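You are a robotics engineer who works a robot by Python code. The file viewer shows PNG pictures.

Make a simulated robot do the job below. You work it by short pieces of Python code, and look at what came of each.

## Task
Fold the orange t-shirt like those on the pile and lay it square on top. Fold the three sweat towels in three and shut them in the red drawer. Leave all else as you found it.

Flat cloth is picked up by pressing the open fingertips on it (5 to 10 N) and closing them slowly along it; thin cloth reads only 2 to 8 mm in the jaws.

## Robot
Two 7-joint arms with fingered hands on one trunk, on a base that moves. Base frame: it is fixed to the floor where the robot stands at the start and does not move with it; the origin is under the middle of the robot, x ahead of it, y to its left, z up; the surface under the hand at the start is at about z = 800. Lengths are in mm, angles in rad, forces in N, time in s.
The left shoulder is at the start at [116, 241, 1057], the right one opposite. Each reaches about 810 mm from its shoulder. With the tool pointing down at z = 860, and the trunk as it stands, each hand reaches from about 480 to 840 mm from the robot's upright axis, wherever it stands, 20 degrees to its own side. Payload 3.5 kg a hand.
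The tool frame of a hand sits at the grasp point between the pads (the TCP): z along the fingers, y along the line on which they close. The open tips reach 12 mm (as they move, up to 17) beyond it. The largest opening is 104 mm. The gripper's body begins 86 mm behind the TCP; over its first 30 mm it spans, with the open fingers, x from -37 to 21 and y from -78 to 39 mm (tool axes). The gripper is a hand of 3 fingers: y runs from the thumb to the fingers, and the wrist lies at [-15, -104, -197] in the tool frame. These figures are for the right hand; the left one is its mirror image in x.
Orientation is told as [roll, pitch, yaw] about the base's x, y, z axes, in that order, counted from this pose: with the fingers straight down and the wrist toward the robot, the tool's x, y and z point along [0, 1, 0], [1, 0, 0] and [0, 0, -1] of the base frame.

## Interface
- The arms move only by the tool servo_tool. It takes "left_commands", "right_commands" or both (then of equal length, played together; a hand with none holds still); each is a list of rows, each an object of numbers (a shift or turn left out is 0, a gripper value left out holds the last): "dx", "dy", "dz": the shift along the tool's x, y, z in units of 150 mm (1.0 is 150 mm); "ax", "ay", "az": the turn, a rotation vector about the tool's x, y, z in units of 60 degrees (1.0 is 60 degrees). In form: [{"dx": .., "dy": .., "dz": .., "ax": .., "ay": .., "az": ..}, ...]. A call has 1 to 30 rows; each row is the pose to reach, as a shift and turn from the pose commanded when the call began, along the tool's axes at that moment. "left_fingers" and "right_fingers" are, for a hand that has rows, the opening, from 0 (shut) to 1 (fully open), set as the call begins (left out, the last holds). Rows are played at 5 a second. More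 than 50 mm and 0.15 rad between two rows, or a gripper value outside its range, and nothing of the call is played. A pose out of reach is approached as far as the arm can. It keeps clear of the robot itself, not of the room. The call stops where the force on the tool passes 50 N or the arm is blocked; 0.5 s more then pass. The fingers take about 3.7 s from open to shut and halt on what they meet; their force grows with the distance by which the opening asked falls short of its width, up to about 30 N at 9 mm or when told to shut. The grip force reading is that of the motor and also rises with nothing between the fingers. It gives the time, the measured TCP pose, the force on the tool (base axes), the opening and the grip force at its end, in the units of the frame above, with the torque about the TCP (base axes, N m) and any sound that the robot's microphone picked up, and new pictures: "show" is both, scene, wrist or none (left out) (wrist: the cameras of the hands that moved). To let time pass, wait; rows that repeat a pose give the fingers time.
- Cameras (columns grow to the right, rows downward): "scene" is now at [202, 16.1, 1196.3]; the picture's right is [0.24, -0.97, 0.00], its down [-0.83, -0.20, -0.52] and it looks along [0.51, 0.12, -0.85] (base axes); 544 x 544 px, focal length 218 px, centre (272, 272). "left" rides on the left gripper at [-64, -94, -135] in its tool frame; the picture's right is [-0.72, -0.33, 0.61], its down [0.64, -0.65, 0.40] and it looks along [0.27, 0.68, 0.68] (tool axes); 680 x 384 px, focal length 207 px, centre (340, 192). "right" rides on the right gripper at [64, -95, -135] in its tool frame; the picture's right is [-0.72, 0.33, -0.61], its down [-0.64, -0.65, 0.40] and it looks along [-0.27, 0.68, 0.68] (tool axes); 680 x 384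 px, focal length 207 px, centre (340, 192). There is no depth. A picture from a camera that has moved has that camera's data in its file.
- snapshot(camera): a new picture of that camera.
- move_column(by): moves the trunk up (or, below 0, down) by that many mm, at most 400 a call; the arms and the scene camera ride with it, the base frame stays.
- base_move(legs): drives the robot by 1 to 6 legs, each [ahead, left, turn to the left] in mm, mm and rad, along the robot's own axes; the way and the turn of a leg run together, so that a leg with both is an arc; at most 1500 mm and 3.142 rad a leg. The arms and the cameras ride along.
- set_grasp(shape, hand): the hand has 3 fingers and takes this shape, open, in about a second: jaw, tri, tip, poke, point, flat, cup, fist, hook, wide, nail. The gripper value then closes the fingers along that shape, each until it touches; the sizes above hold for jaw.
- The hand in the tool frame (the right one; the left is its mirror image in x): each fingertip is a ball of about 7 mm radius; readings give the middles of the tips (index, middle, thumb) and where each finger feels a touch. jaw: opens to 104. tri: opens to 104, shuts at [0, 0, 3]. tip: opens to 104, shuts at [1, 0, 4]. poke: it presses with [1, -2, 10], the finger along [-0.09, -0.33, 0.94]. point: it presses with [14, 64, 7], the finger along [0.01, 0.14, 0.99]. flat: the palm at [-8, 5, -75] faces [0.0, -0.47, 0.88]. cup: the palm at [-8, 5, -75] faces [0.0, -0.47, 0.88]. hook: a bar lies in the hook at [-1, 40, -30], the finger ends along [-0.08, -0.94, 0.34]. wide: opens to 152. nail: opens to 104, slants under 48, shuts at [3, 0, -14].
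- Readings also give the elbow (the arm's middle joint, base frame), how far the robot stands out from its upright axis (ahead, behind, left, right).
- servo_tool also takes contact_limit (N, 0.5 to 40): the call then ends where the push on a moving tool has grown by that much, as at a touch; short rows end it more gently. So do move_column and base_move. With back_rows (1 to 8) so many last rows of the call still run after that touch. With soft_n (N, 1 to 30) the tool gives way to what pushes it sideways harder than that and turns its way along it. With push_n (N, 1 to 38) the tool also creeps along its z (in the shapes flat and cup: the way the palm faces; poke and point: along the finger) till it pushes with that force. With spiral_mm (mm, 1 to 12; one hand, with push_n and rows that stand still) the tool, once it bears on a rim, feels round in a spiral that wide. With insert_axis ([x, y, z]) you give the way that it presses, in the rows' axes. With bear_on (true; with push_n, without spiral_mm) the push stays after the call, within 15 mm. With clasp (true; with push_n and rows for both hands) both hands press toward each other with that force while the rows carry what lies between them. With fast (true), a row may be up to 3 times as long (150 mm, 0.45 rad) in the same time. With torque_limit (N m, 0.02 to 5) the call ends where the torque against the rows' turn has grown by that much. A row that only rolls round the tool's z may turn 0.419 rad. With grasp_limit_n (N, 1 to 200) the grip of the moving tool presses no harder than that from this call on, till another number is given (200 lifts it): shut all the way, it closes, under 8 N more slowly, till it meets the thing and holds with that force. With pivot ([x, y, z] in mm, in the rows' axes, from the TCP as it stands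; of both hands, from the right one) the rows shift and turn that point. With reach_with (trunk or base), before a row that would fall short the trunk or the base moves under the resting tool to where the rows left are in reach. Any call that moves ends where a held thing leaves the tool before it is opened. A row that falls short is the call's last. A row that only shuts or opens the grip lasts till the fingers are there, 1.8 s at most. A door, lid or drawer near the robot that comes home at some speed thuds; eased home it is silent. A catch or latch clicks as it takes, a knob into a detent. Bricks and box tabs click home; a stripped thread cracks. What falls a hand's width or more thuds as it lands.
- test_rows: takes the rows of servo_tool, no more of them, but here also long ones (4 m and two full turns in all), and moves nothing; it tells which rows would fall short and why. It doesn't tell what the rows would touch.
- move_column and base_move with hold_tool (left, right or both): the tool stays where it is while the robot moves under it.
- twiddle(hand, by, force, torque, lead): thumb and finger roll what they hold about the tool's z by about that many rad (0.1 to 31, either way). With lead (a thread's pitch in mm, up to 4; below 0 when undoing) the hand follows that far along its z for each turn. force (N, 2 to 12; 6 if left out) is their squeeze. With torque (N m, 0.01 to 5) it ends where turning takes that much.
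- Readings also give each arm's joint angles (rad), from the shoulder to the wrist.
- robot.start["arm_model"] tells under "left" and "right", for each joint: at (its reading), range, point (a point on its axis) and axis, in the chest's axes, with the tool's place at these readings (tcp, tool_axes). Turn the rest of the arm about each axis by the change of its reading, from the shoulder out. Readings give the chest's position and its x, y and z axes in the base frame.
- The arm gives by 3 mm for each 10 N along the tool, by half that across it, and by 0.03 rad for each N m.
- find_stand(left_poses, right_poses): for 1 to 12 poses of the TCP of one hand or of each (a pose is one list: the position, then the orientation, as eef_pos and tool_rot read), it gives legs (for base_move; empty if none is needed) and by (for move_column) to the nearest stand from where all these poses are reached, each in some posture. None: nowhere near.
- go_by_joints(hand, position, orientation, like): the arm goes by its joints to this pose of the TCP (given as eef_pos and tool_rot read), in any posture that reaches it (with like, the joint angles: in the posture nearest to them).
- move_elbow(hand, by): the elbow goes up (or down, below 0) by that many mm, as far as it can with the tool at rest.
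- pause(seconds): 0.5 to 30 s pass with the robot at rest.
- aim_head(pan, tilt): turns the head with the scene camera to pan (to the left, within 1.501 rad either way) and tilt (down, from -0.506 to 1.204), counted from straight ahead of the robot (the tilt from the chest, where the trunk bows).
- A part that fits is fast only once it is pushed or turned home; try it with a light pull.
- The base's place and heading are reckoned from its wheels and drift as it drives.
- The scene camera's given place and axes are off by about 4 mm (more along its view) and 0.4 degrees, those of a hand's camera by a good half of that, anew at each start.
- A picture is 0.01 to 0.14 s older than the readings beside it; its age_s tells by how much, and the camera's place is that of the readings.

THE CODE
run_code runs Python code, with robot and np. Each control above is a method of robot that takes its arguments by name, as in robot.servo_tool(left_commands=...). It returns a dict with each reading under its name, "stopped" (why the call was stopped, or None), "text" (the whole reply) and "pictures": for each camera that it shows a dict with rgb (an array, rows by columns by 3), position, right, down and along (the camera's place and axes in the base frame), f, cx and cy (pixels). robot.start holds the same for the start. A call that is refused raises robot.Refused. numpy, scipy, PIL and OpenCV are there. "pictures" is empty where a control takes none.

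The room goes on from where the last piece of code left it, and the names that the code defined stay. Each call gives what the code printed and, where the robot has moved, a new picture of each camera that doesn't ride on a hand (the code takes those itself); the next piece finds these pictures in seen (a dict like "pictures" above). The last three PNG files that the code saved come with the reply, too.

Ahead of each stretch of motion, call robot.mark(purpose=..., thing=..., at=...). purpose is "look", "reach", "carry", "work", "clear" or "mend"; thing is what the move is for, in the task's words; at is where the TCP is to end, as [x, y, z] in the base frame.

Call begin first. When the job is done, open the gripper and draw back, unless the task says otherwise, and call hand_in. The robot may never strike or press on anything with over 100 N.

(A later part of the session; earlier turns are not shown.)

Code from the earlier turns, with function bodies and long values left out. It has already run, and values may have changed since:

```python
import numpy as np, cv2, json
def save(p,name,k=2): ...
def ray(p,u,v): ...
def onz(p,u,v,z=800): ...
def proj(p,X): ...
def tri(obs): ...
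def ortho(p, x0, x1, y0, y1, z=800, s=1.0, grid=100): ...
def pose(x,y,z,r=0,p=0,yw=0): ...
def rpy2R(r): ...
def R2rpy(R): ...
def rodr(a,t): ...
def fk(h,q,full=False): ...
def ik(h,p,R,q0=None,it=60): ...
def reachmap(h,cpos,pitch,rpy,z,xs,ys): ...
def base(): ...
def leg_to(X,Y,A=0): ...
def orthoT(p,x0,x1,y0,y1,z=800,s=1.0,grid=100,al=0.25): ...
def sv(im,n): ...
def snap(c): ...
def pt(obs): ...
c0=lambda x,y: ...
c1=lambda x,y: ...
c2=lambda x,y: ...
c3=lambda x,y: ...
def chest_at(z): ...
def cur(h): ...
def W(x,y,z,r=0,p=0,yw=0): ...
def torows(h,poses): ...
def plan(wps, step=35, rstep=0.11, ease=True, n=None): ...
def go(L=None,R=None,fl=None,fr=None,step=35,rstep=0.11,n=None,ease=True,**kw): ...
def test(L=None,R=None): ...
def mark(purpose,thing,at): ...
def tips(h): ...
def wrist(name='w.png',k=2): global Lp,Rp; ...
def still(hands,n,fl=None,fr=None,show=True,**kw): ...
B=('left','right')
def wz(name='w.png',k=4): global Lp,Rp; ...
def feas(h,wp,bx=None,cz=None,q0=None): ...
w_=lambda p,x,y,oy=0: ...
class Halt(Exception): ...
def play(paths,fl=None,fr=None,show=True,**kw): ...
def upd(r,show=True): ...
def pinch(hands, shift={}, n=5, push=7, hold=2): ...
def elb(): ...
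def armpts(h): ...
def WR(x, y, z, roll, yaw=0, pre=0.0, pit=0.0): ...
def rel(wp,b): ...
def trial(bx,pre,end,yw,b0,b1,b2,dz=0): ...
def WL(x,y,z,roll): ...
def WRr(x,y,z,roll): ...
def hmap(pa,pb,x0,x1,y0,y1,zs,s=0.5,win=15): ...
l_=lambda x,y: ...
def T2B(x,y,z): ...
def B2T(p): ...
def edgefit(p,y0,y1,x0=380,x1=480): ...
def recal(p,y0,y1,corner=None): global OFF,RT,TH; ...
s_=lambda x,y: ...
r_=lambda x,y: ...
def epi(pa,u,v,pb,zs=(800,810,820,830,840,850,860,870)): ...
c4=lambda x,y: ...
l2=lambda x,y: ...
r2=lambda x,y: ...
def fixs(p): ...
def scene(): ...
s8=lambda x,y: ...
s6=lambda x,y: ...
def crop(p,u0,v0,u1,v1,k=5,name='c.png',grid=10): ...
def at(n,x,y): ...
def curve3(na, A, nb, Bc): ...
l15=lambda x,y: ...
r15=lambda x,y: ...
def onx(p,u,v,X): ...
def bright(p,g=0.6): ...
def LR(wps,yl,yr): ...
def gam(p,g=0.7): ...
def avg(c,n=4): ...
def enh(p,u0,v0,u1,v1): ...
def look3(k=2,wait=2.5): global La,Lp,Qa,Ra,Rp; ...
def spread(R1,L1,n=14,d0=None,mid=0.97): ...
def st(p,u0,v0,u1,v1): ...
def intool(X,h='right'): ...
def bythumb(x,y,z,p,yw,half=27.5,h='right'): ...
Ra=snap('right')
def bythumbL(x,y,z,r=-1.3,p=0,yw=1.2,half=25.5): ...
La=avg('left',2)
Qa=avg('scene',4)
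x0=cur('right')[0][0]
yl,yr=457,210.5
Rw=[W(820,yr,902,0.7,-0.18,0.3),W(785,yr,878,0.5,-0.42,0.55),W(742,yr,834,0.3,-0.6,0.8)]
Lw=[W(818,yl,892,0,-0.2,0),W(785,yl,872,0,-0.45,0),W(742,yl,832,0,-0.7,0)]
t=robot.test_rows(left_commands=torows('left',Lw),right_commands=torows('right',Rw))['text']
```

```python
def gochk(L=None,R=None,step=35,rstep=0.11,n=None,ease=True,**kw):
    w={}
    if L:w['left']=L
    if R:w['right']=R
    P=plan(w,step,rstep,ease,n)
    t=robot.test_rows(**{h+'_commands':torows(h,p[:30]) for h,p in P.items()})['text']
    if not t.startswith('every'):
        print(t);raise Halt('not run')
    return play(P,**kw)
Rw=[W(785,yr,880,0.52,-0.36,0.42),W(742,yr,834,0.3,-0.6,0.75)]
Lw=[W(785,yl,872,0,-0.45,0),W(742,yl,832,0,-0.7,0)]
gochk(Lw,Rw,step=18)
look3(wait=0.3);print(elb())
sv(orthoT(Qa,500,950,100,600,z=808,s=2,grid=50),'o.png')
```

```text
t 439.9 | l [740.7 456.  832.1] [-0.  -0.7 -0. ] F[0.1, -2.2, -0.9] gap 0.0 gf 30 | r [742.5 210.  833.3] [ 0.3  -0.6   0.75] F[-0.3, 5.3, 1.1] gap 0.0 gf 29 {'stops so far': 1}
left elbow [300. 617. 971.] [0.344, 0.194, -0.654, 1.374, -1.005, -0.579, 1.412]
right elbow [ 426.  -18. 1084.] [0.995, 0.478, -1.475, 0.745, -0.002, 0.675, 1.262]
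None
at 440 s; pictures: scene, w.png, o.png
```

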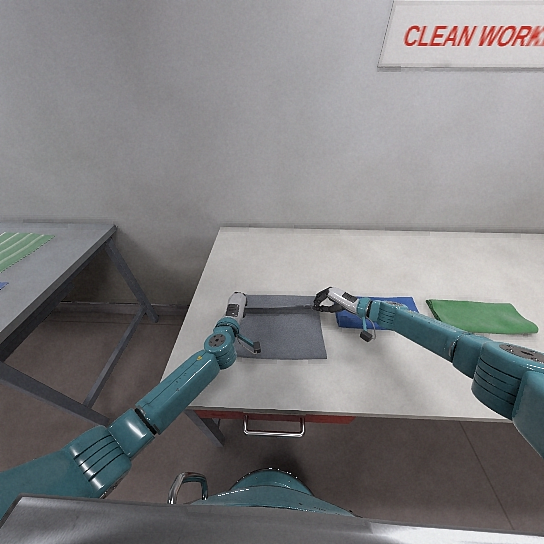

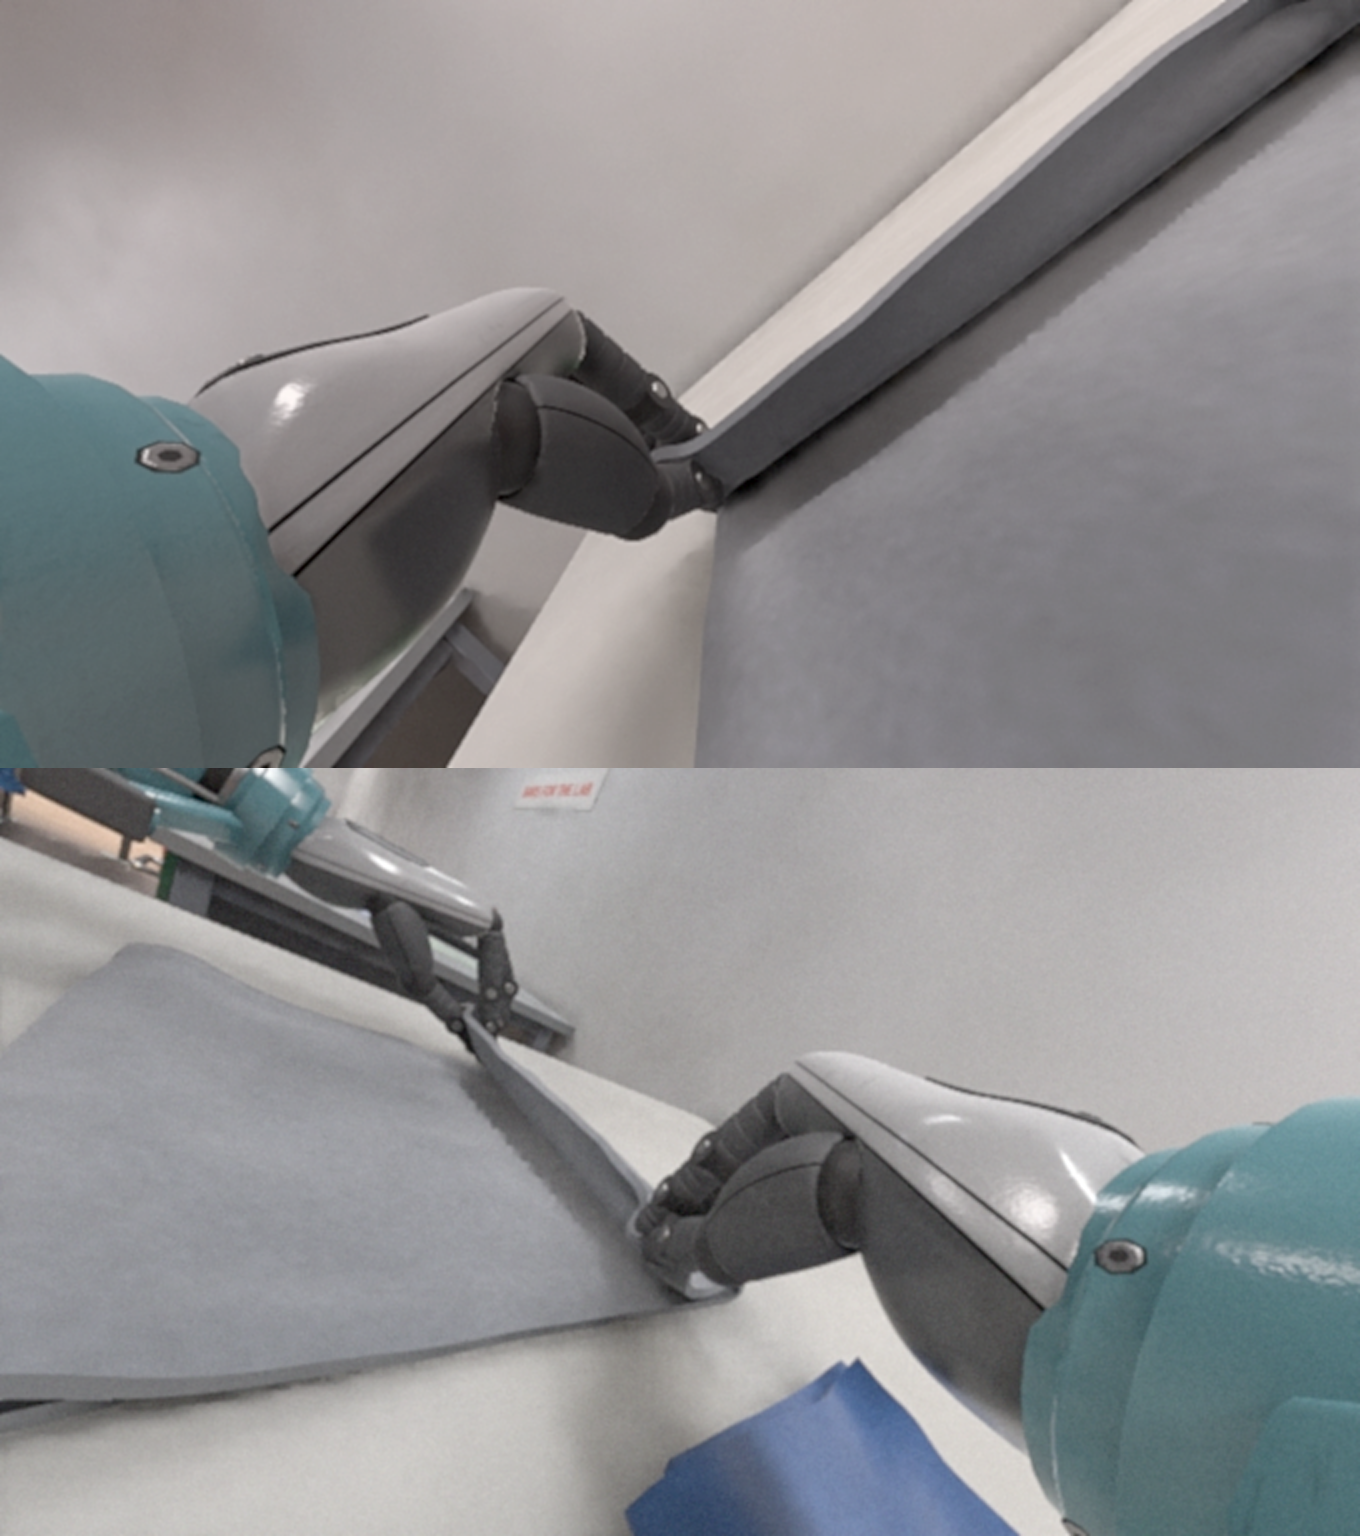

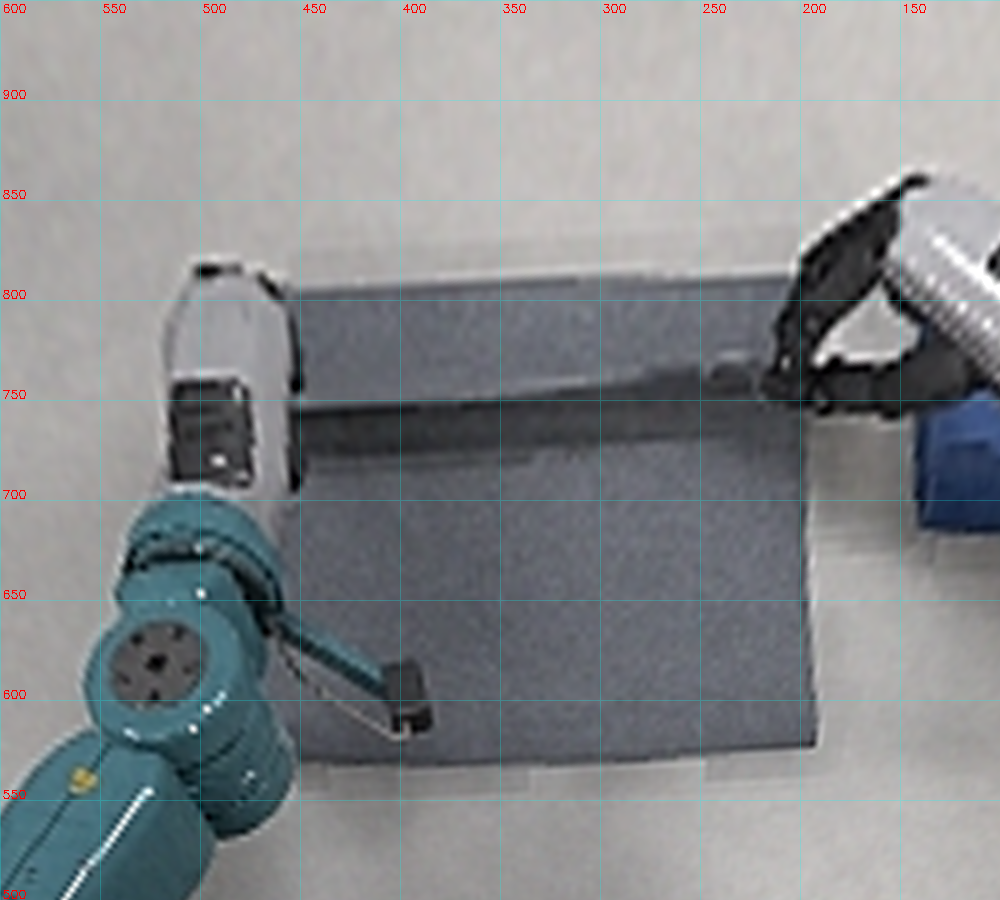

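```python
mark('clear','grey sweat towel',(705,335,838))
still(B,4,fl=0.2,fr=0.2)
Lw=[W(706,456,837,0,-0.66,0),W(655,454,866,0,-0.38,0),W(598,452,868,0,0,0.0)]
Rw=[W(708,207,838,0.28,-0.57,0.7),W(660,209,868,0.14,-0.32,0.38),W(605,212,868,0,0,0.0)]
mark('reach','grey sweat towel',(600,333,813))
gochk(Lw,Rw,fl=0.34,fr=0.34,step=25)
look3(wait=0.3);print(elb())
sv(np.hstack([orthoT(p,520,900,140,540,z=805,s=1.5,grid=50) for p in (La,Qa,Ra)]),'o.png')
```

```text
t 442.1 | l [741.7 457.2 831.7] [-0.  -0.7 -0. ] F[0.6, 0.4, -0.9] gap 20.9 gf 0 | r [742.4 208.9 833.6] [ 0.29 -0.6   0.75] F[-1.4, 2.4, 0.9] gap 20.9 gf 0 {'stops so far': 1}
t 445.7 | l [598.3 452.2 867.9] [ 0. -0. -0.] F[1.1, -0.2, 0.0] gap 36.3 gf 0 | r [604.8 212.5 868.2] [ 0. -0.  0.] F[0.5, 0.1, 0.1] gap 33.1 gf 0 {'stops so far': 1}
left elbow [301. 651. 978.] [0.353, 0.309, -0.67, 1.995, -0.014, -1.504, 0.726]
right elbow [ 411.  -66. 1103.] [1.018, 0.654, -1.482, 1.983, 0.337, -1.361, 1.421]
None
at 446 s; pictures: scene, w.png, o.png
```

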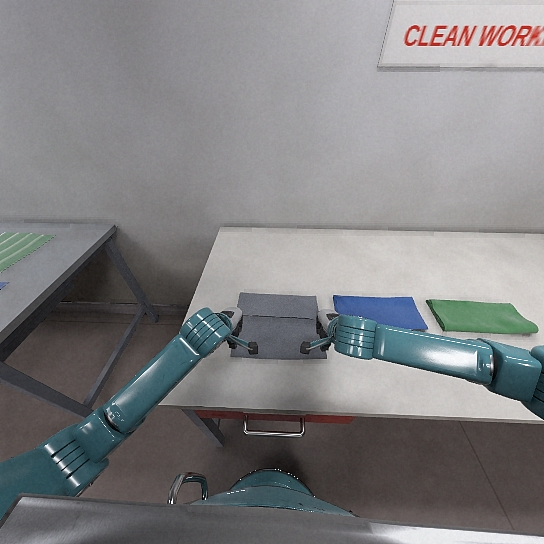

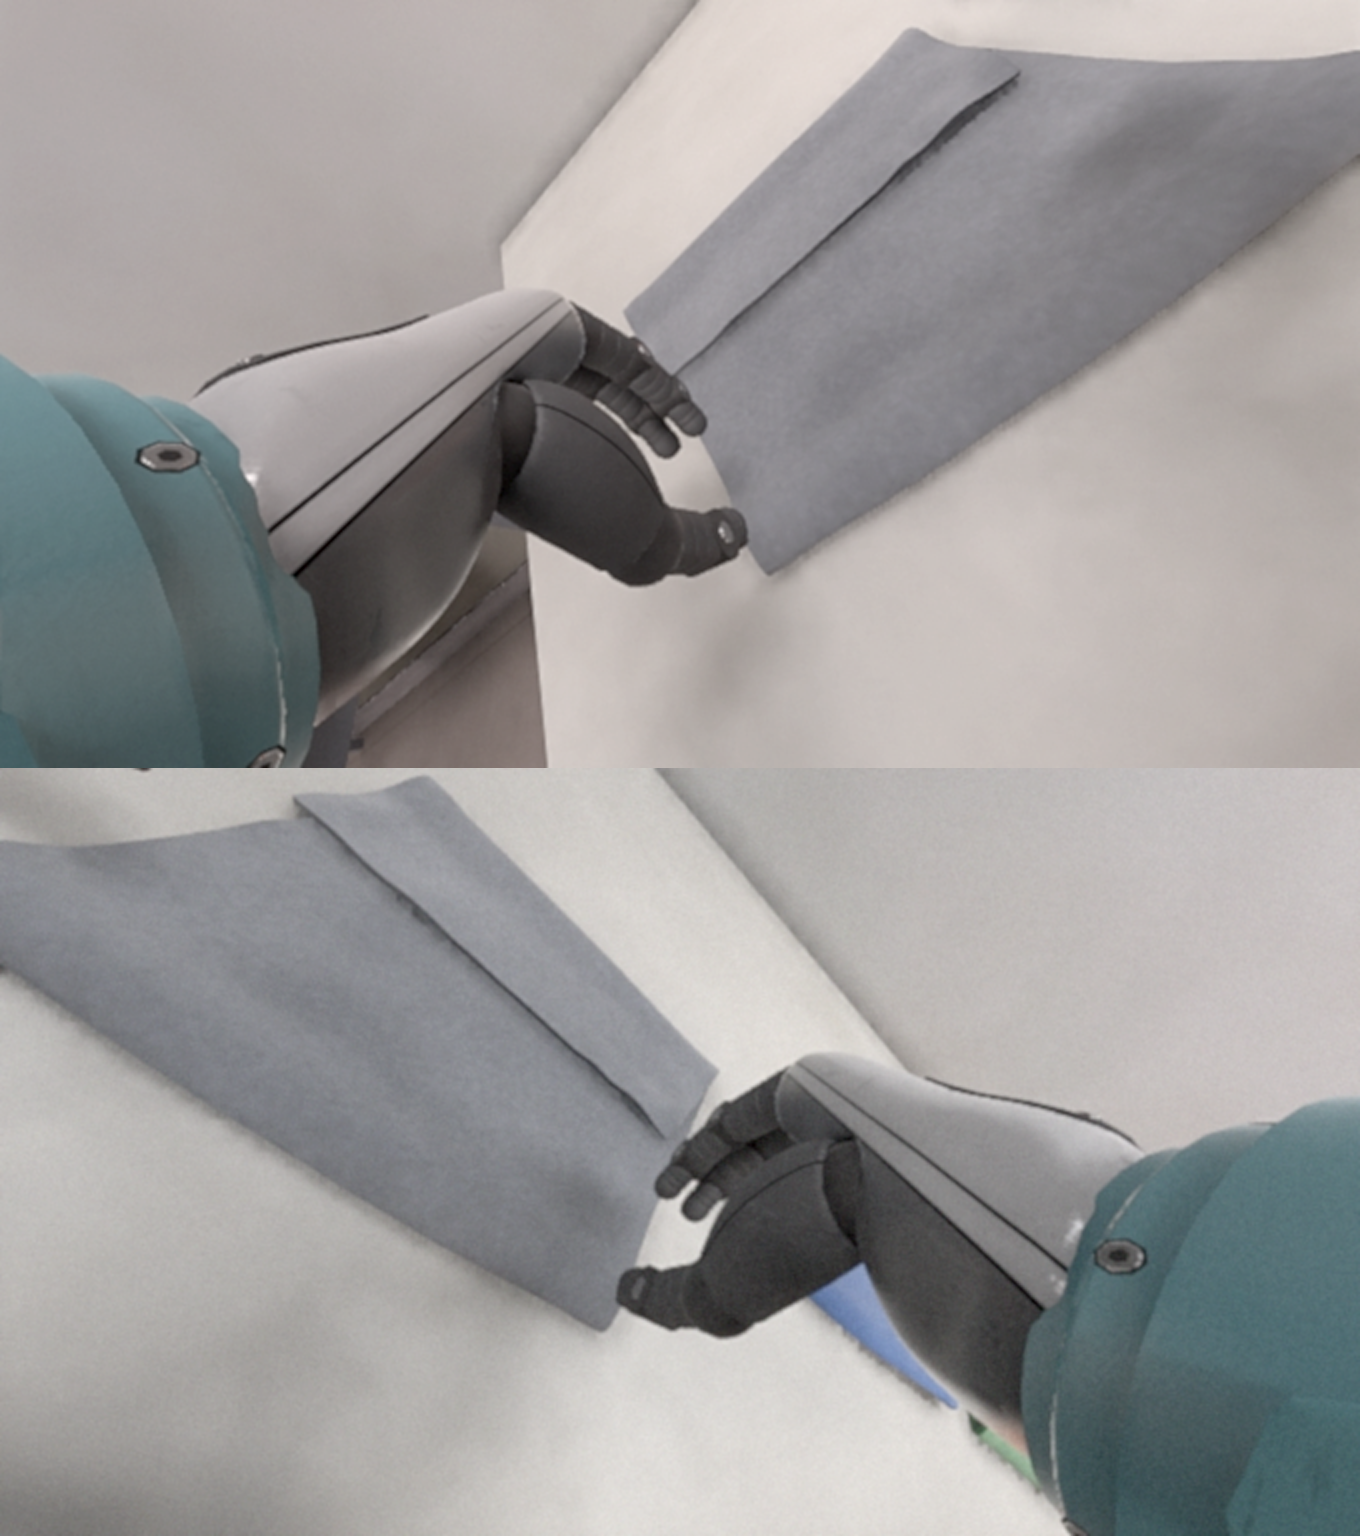

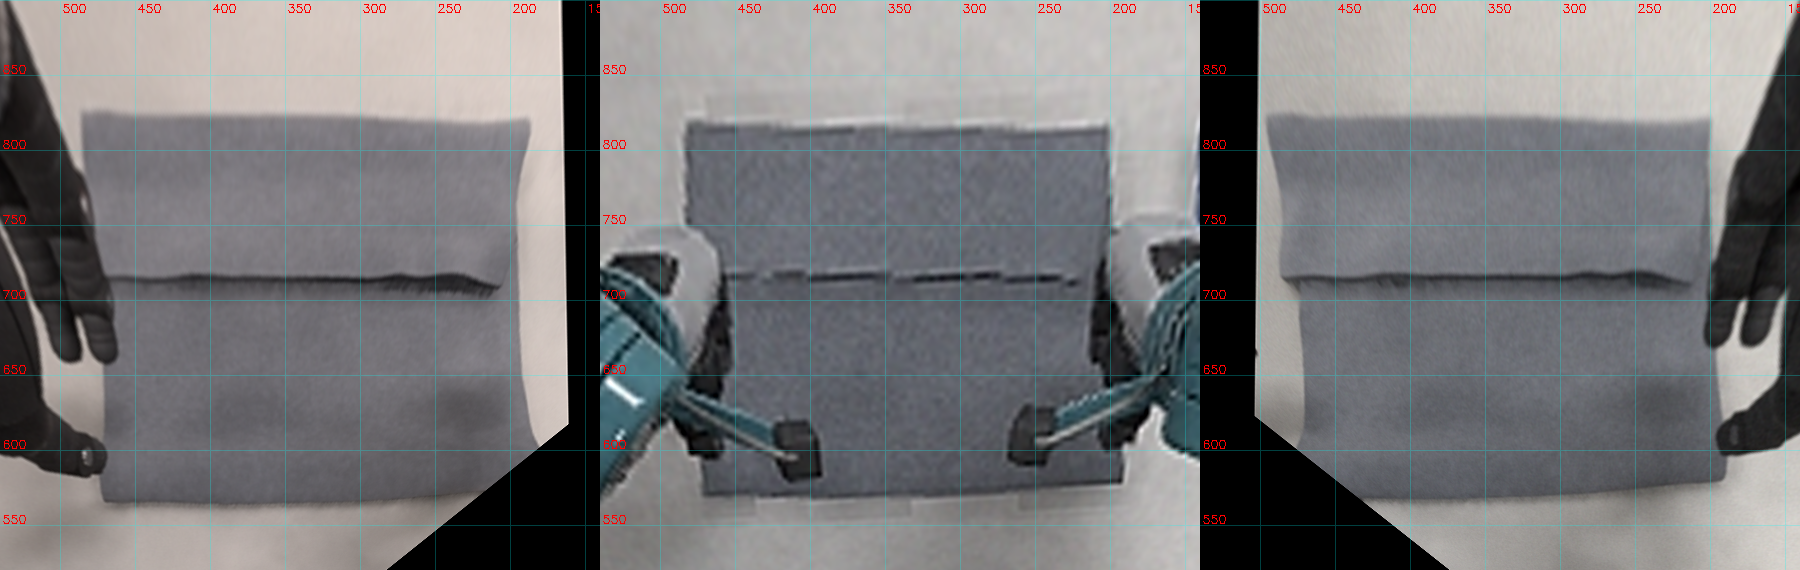

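```python
go([W(594,452,819)],[W(602,215,819)],n=5)
still(B,4,push_n=7)
pinch(B,{'left':(13,0),'right':(13,0)},n=5,push=7,hold=2)
for h in B: print([intool(t,h) for t in tips(h)])
wz('w.png')
```

```text
t 447.1 | l [593.8 451.8 819. ] [-0.  0. -0.] F[0.2, -0.1, 0.7] gap 36.3 gf 0 | r [601.5 215.4 818.5] [-0.  0. -0.] F[0.1, 0.4, 0.6] gap 33.1 gf 0 {'stops so far': 1}
t 448.5 | l [593.9 451.8 813.9] [-0. -0. -0.] F[0.7, 0.3, 6.3] gap 35.4 gf 0 | r [602.3 215.4 814. ] [-0.  0. -0.] F[-0.4, 0.0, 6.3] gap 34.7 gf 0 {'stops so far': 1}
t 450.4 | l [607.  450.7 814.5] [-0. -0. -0.] F[-1.0, -2.2, 6.1] gap 0.0 gf 30 | r [615.  215.9 813.7] [-0.  0. -0.] F[0.7, 1.3, 6.6] gap 9.0 gf 30 {'stops so far': 1}
[array([-4.3,  4. ,  4.1]), array([10.6,  2.8,  4. ]), array([ -0.2, -14.5,   4.3])]
[array([6.3, 6.8, 3.7]), array([-10.9,   4.5,   2.9]), array([  0.1, -13.3,   2.5])]
at 451 s; pictures: scene, w.png
```

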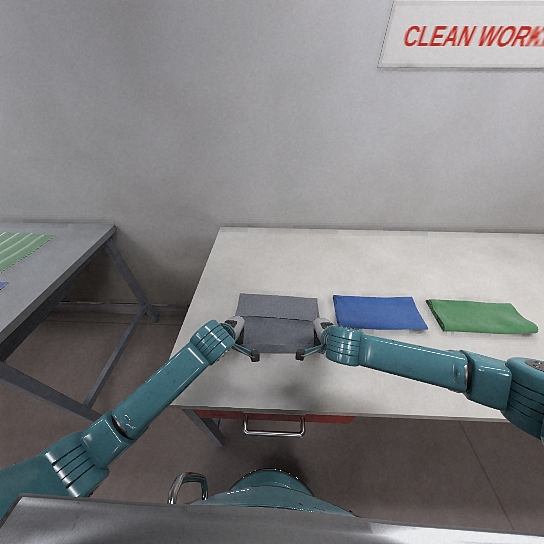

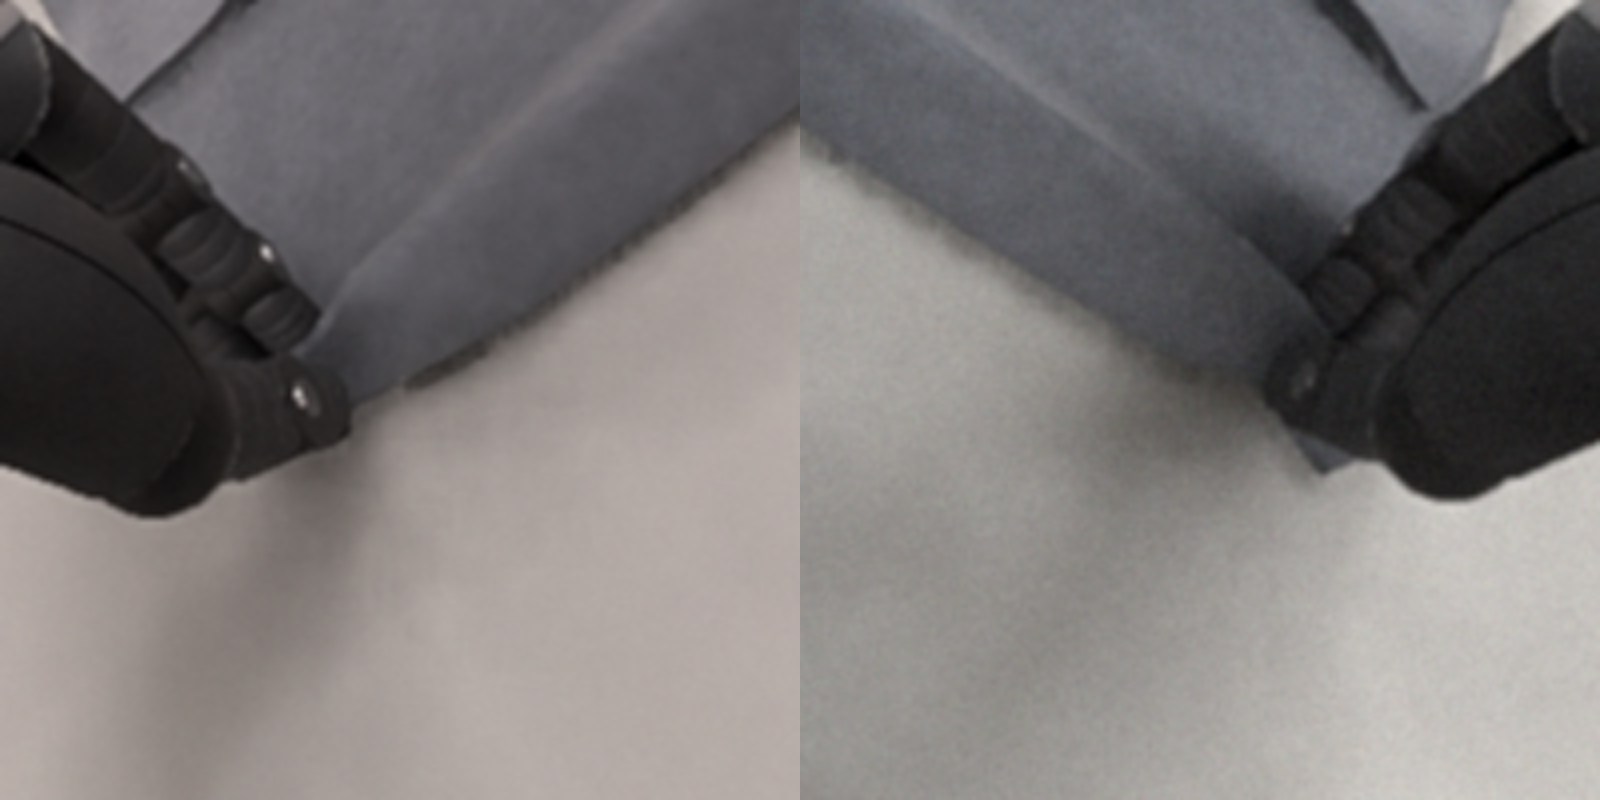

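```python
mark('work','grey sweat towel',(552,333,850))
gochk([W(598,451,826),W(570,451,836),W(552,451,848)],[W(606,215.5,826),W(578,215.5,836),W(560,215.5,848)],step=16)
look3(wait=0.3);print(elb())
sv(np.hstack([orthoT(p,480,860,140,540,z=808,s=1.5,grid=50) for p in (La,Qa,Ra)]),'o.png')
```

```text
t 452.6 | l [551.4 452.2 844.5] [-0.  0. -0.] F[0.4, -1.0, 0.1] gap 0.0 gf 30 | r [559.3 214.5 845.7] [-0.  0. -0.] F[0.9, 0.3, -0.4] gap 0.0 gf 30 {'stops so far': 1}
left elbow [257. 660. 969.] [0.202, 0.342, -0.695, 2.089, -0.101, -1.471, 0.764]
right elbow [ 389.  -69. 1080.] [0.894, 0.667, -1.491, 2.073, 0.213, -1.424, 1.478]
None
at 453 s; pictures: scene, w.png, o.png
```

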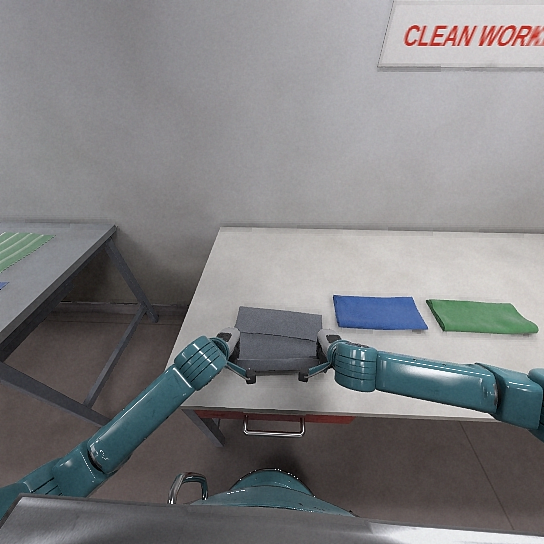

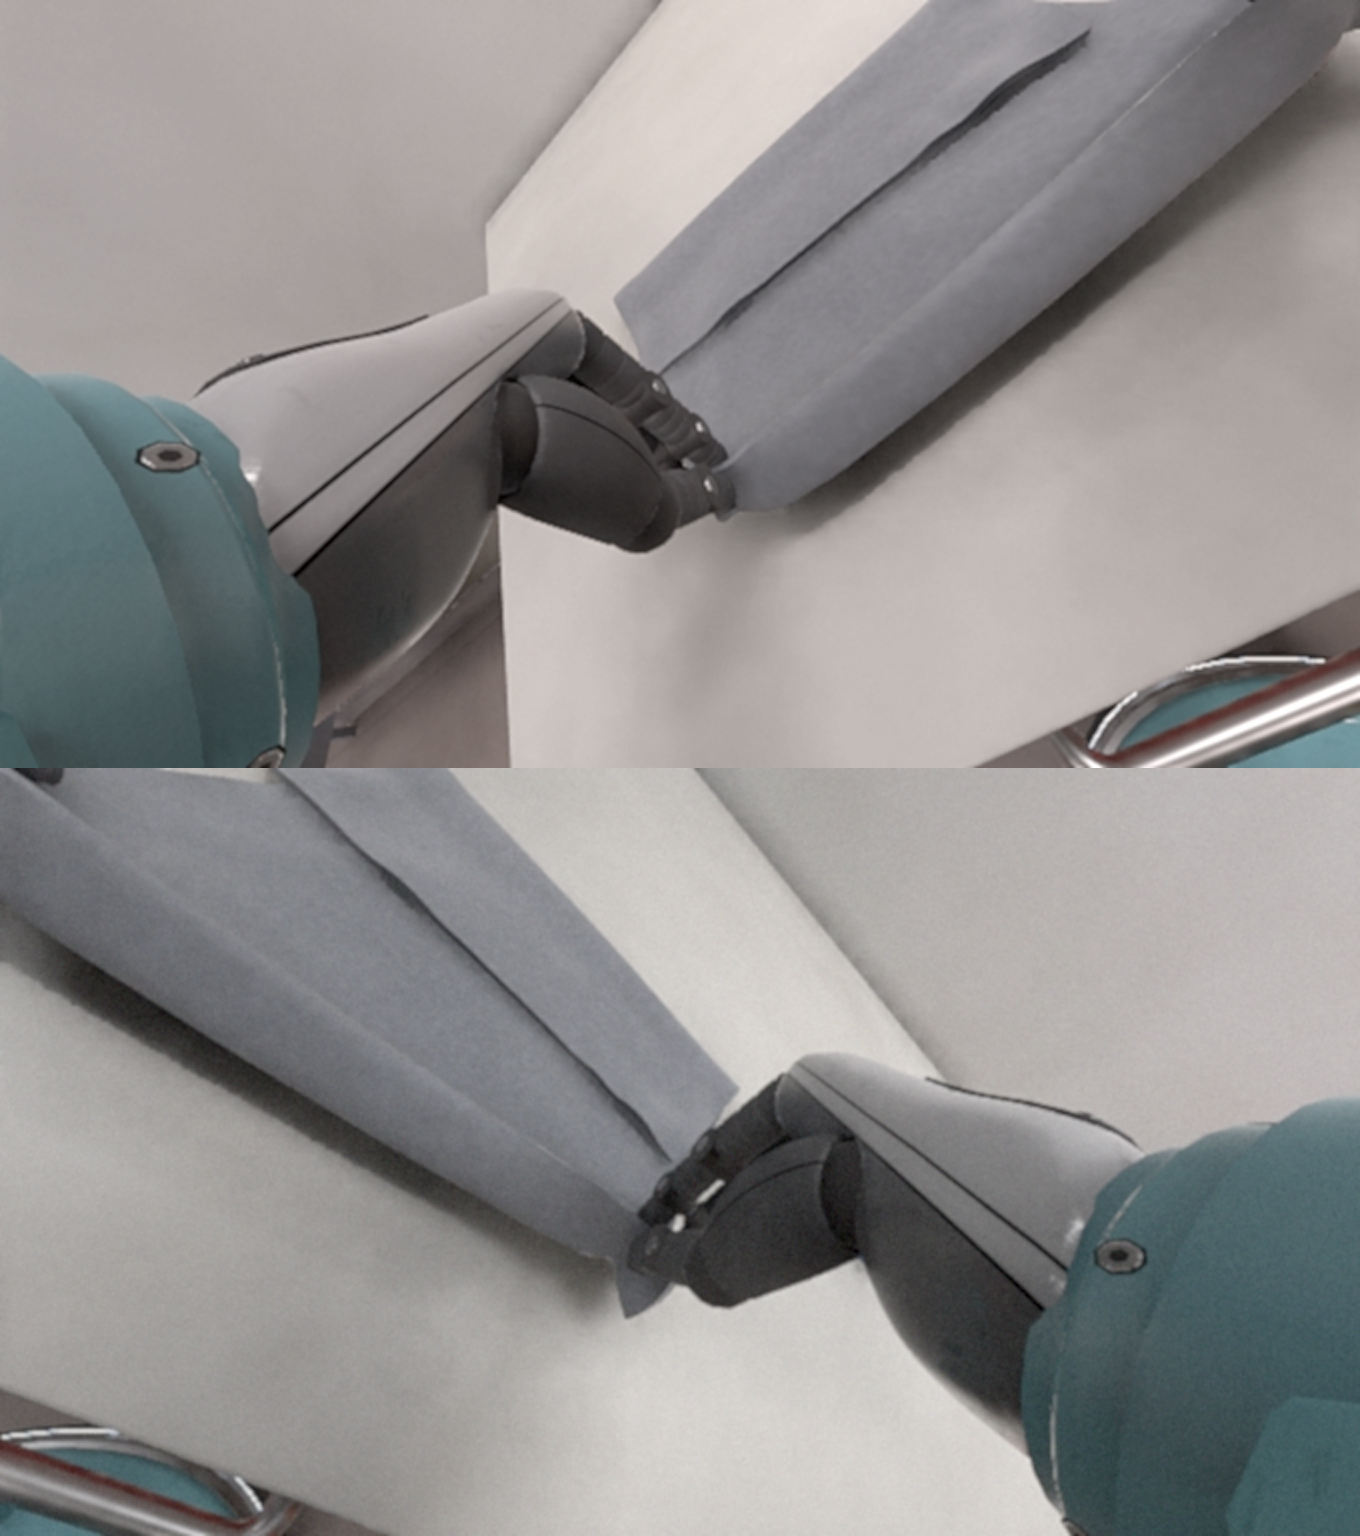

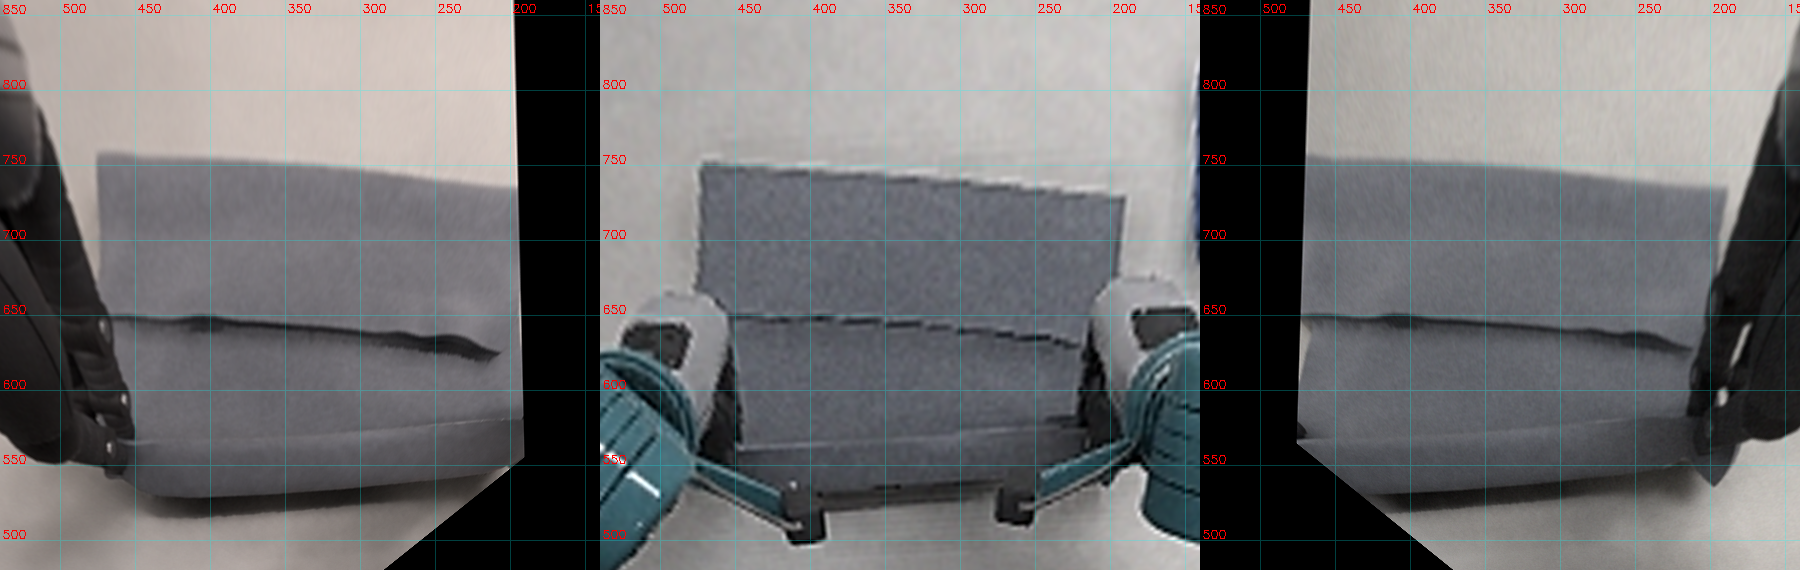

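```python
La=avg('left',4);Ra=avg('right',6)
crop(st(La,330,0,680,290),330,0,680,290,k=4,name='c0.png')
crop(st(Ra,0,0,360,290),0,0,360,290,k=4,name='c1.png')
```

```text
at 453 s; pictures: c0.png, c1.png
```

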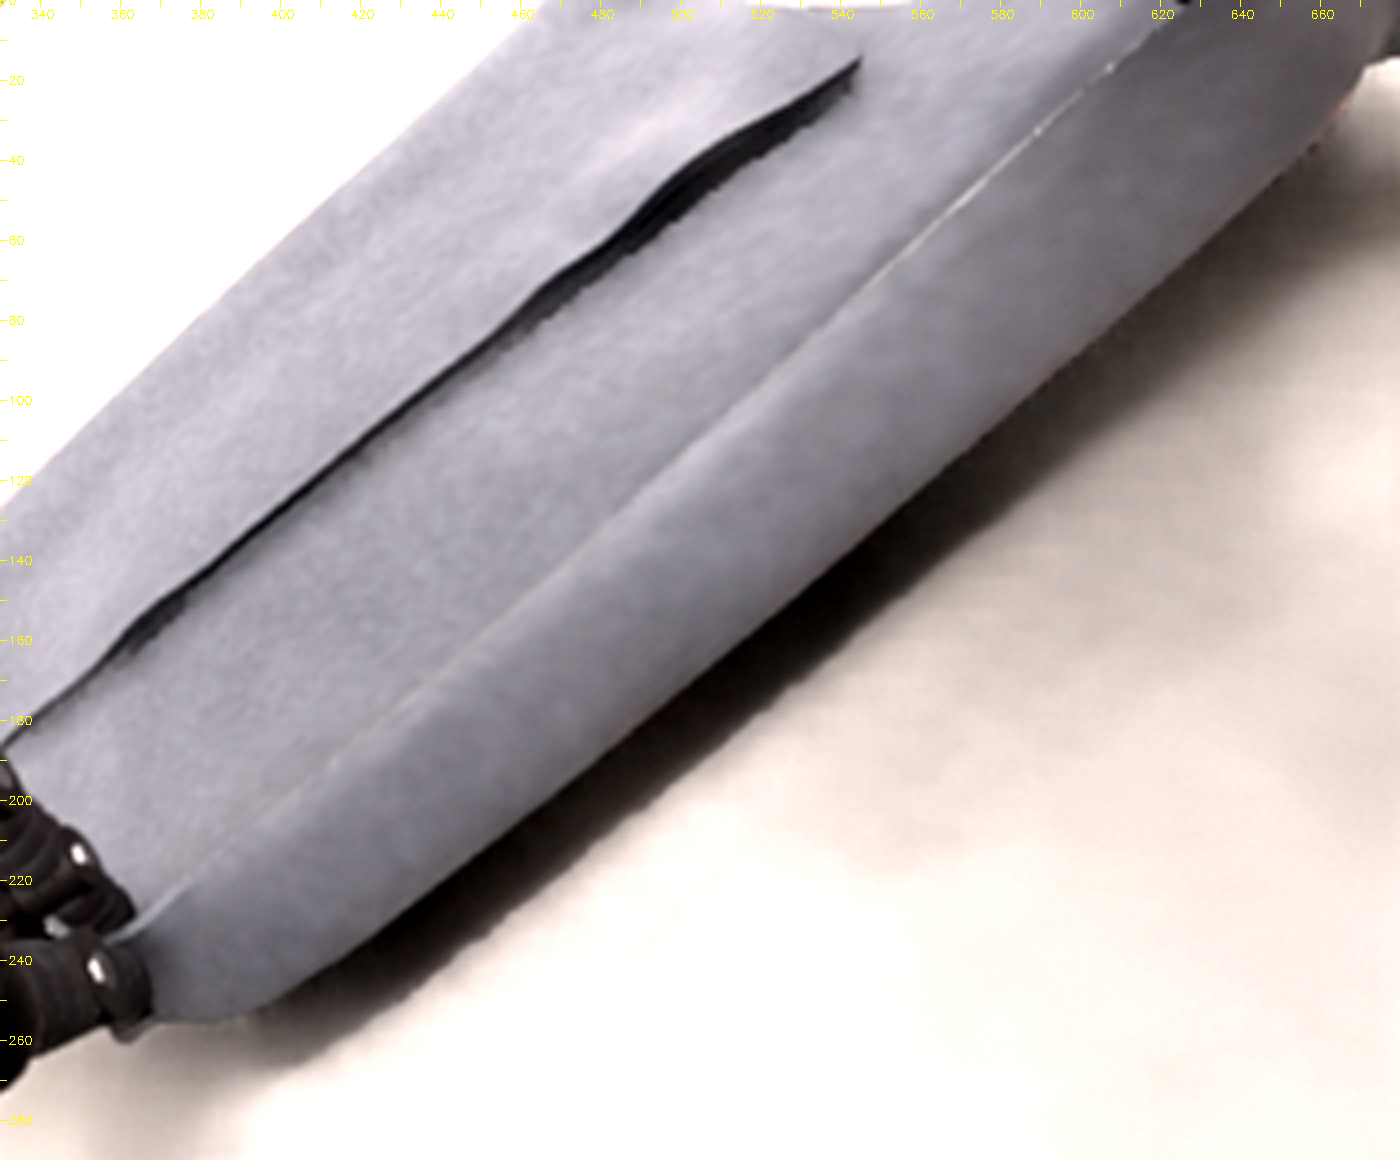

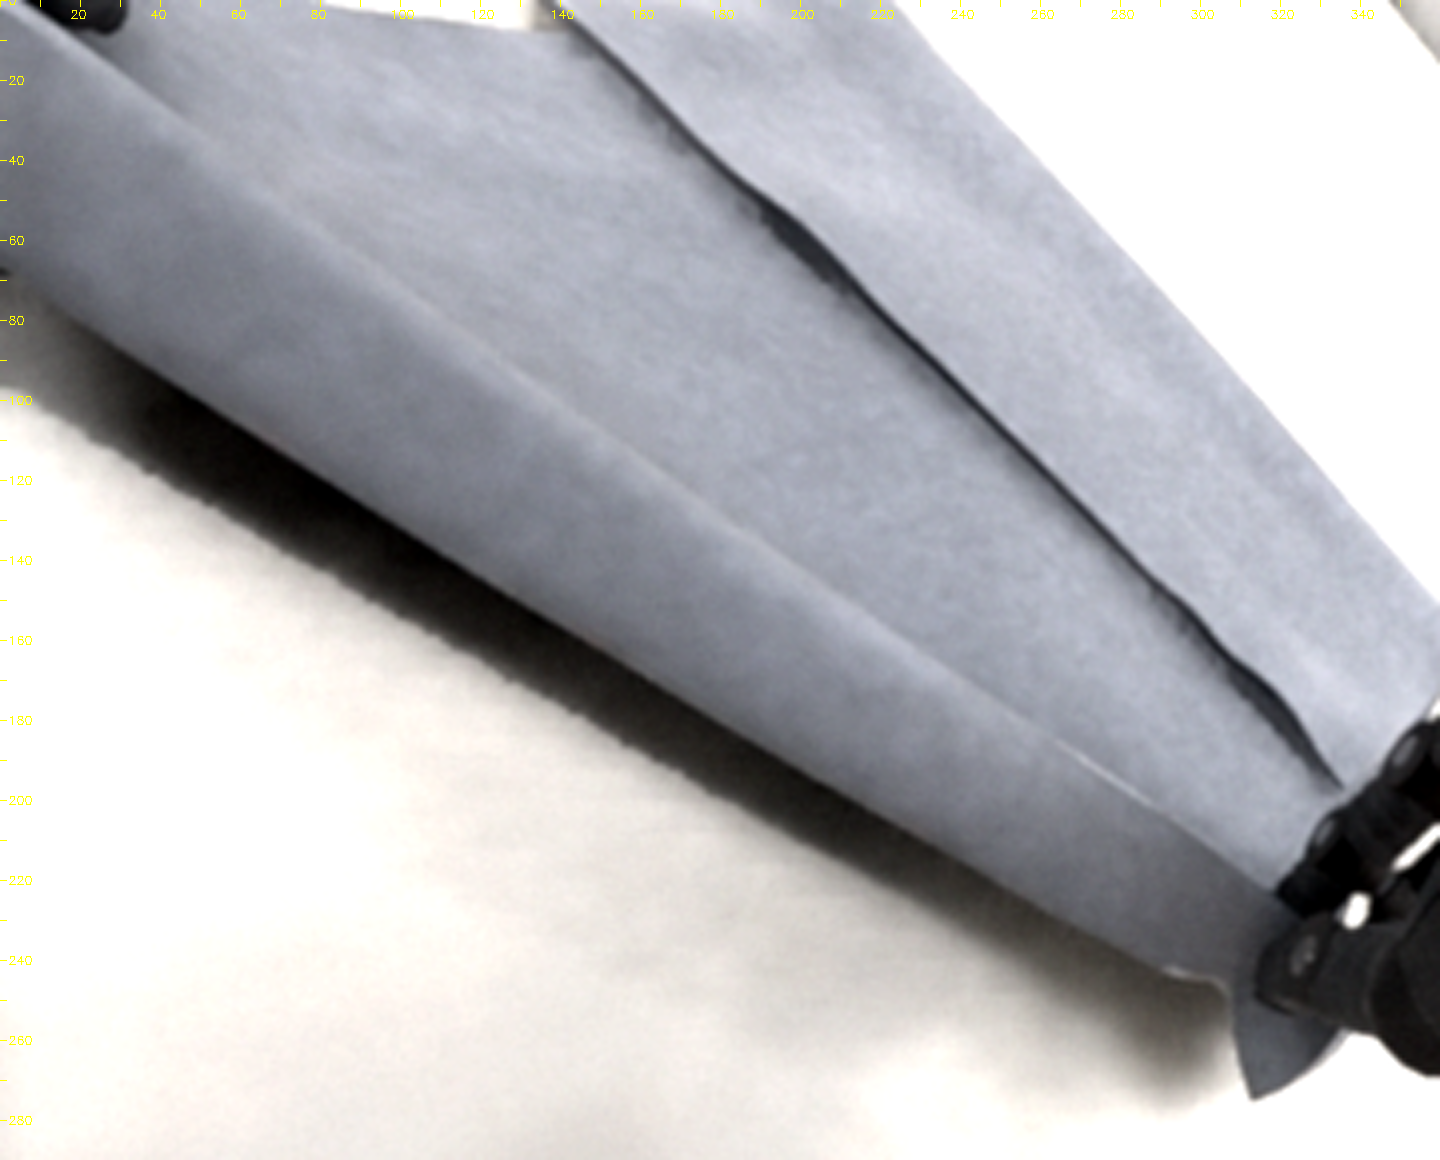

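```python
mark('work','grey sweat towel',(675,333,837))
Lw=[W(565,451,864,0,0.03),W(592,451,880,0,0.12),W(630,451,885,0,0.25),W(664,450.5,868,0,0.3),W(688,450,838,0,0.3)]
Rw=[W(568,215,857,0,0.03),W(587,215,867,0,0.12),W(613,215,870,0,0.25),W(640,215.5,859,0,0.3),W(660,216,838,0,0.3)]
gochk(Lw,Rw,step=18)
look3(wait=0.3);print(elb())
sv(np.hstack([orthoT(p,540,820,140,540,z=812,s=1.5,grid=50) for p in (La,Qa,Ra)]),'o.png')
```

```text
t 455.8 | l [688.3 450.1 838.1] [0.  0.3 0. ] F[-0.3, -0.3, 1.8] gap 0.0 gf 30 | r [660.1 216.7 837.6] [-0.   0.3  0. ] F[1.4, 0.1, 0.0] gap 0.0 gf 30 {'stops so far': 1}
left elbow [ 407.  606. 1034.] [0.761, 0.162, -0.677, 1.285, 0.325, -1.457, 0.583]
right elbow [ 444.  -12. 1106.] [1.084, 0.454, -1.372, 1.45, 0.768, -1.258, 1.04]
None
at 456 s; pictures: scene, w.png, o.png
```

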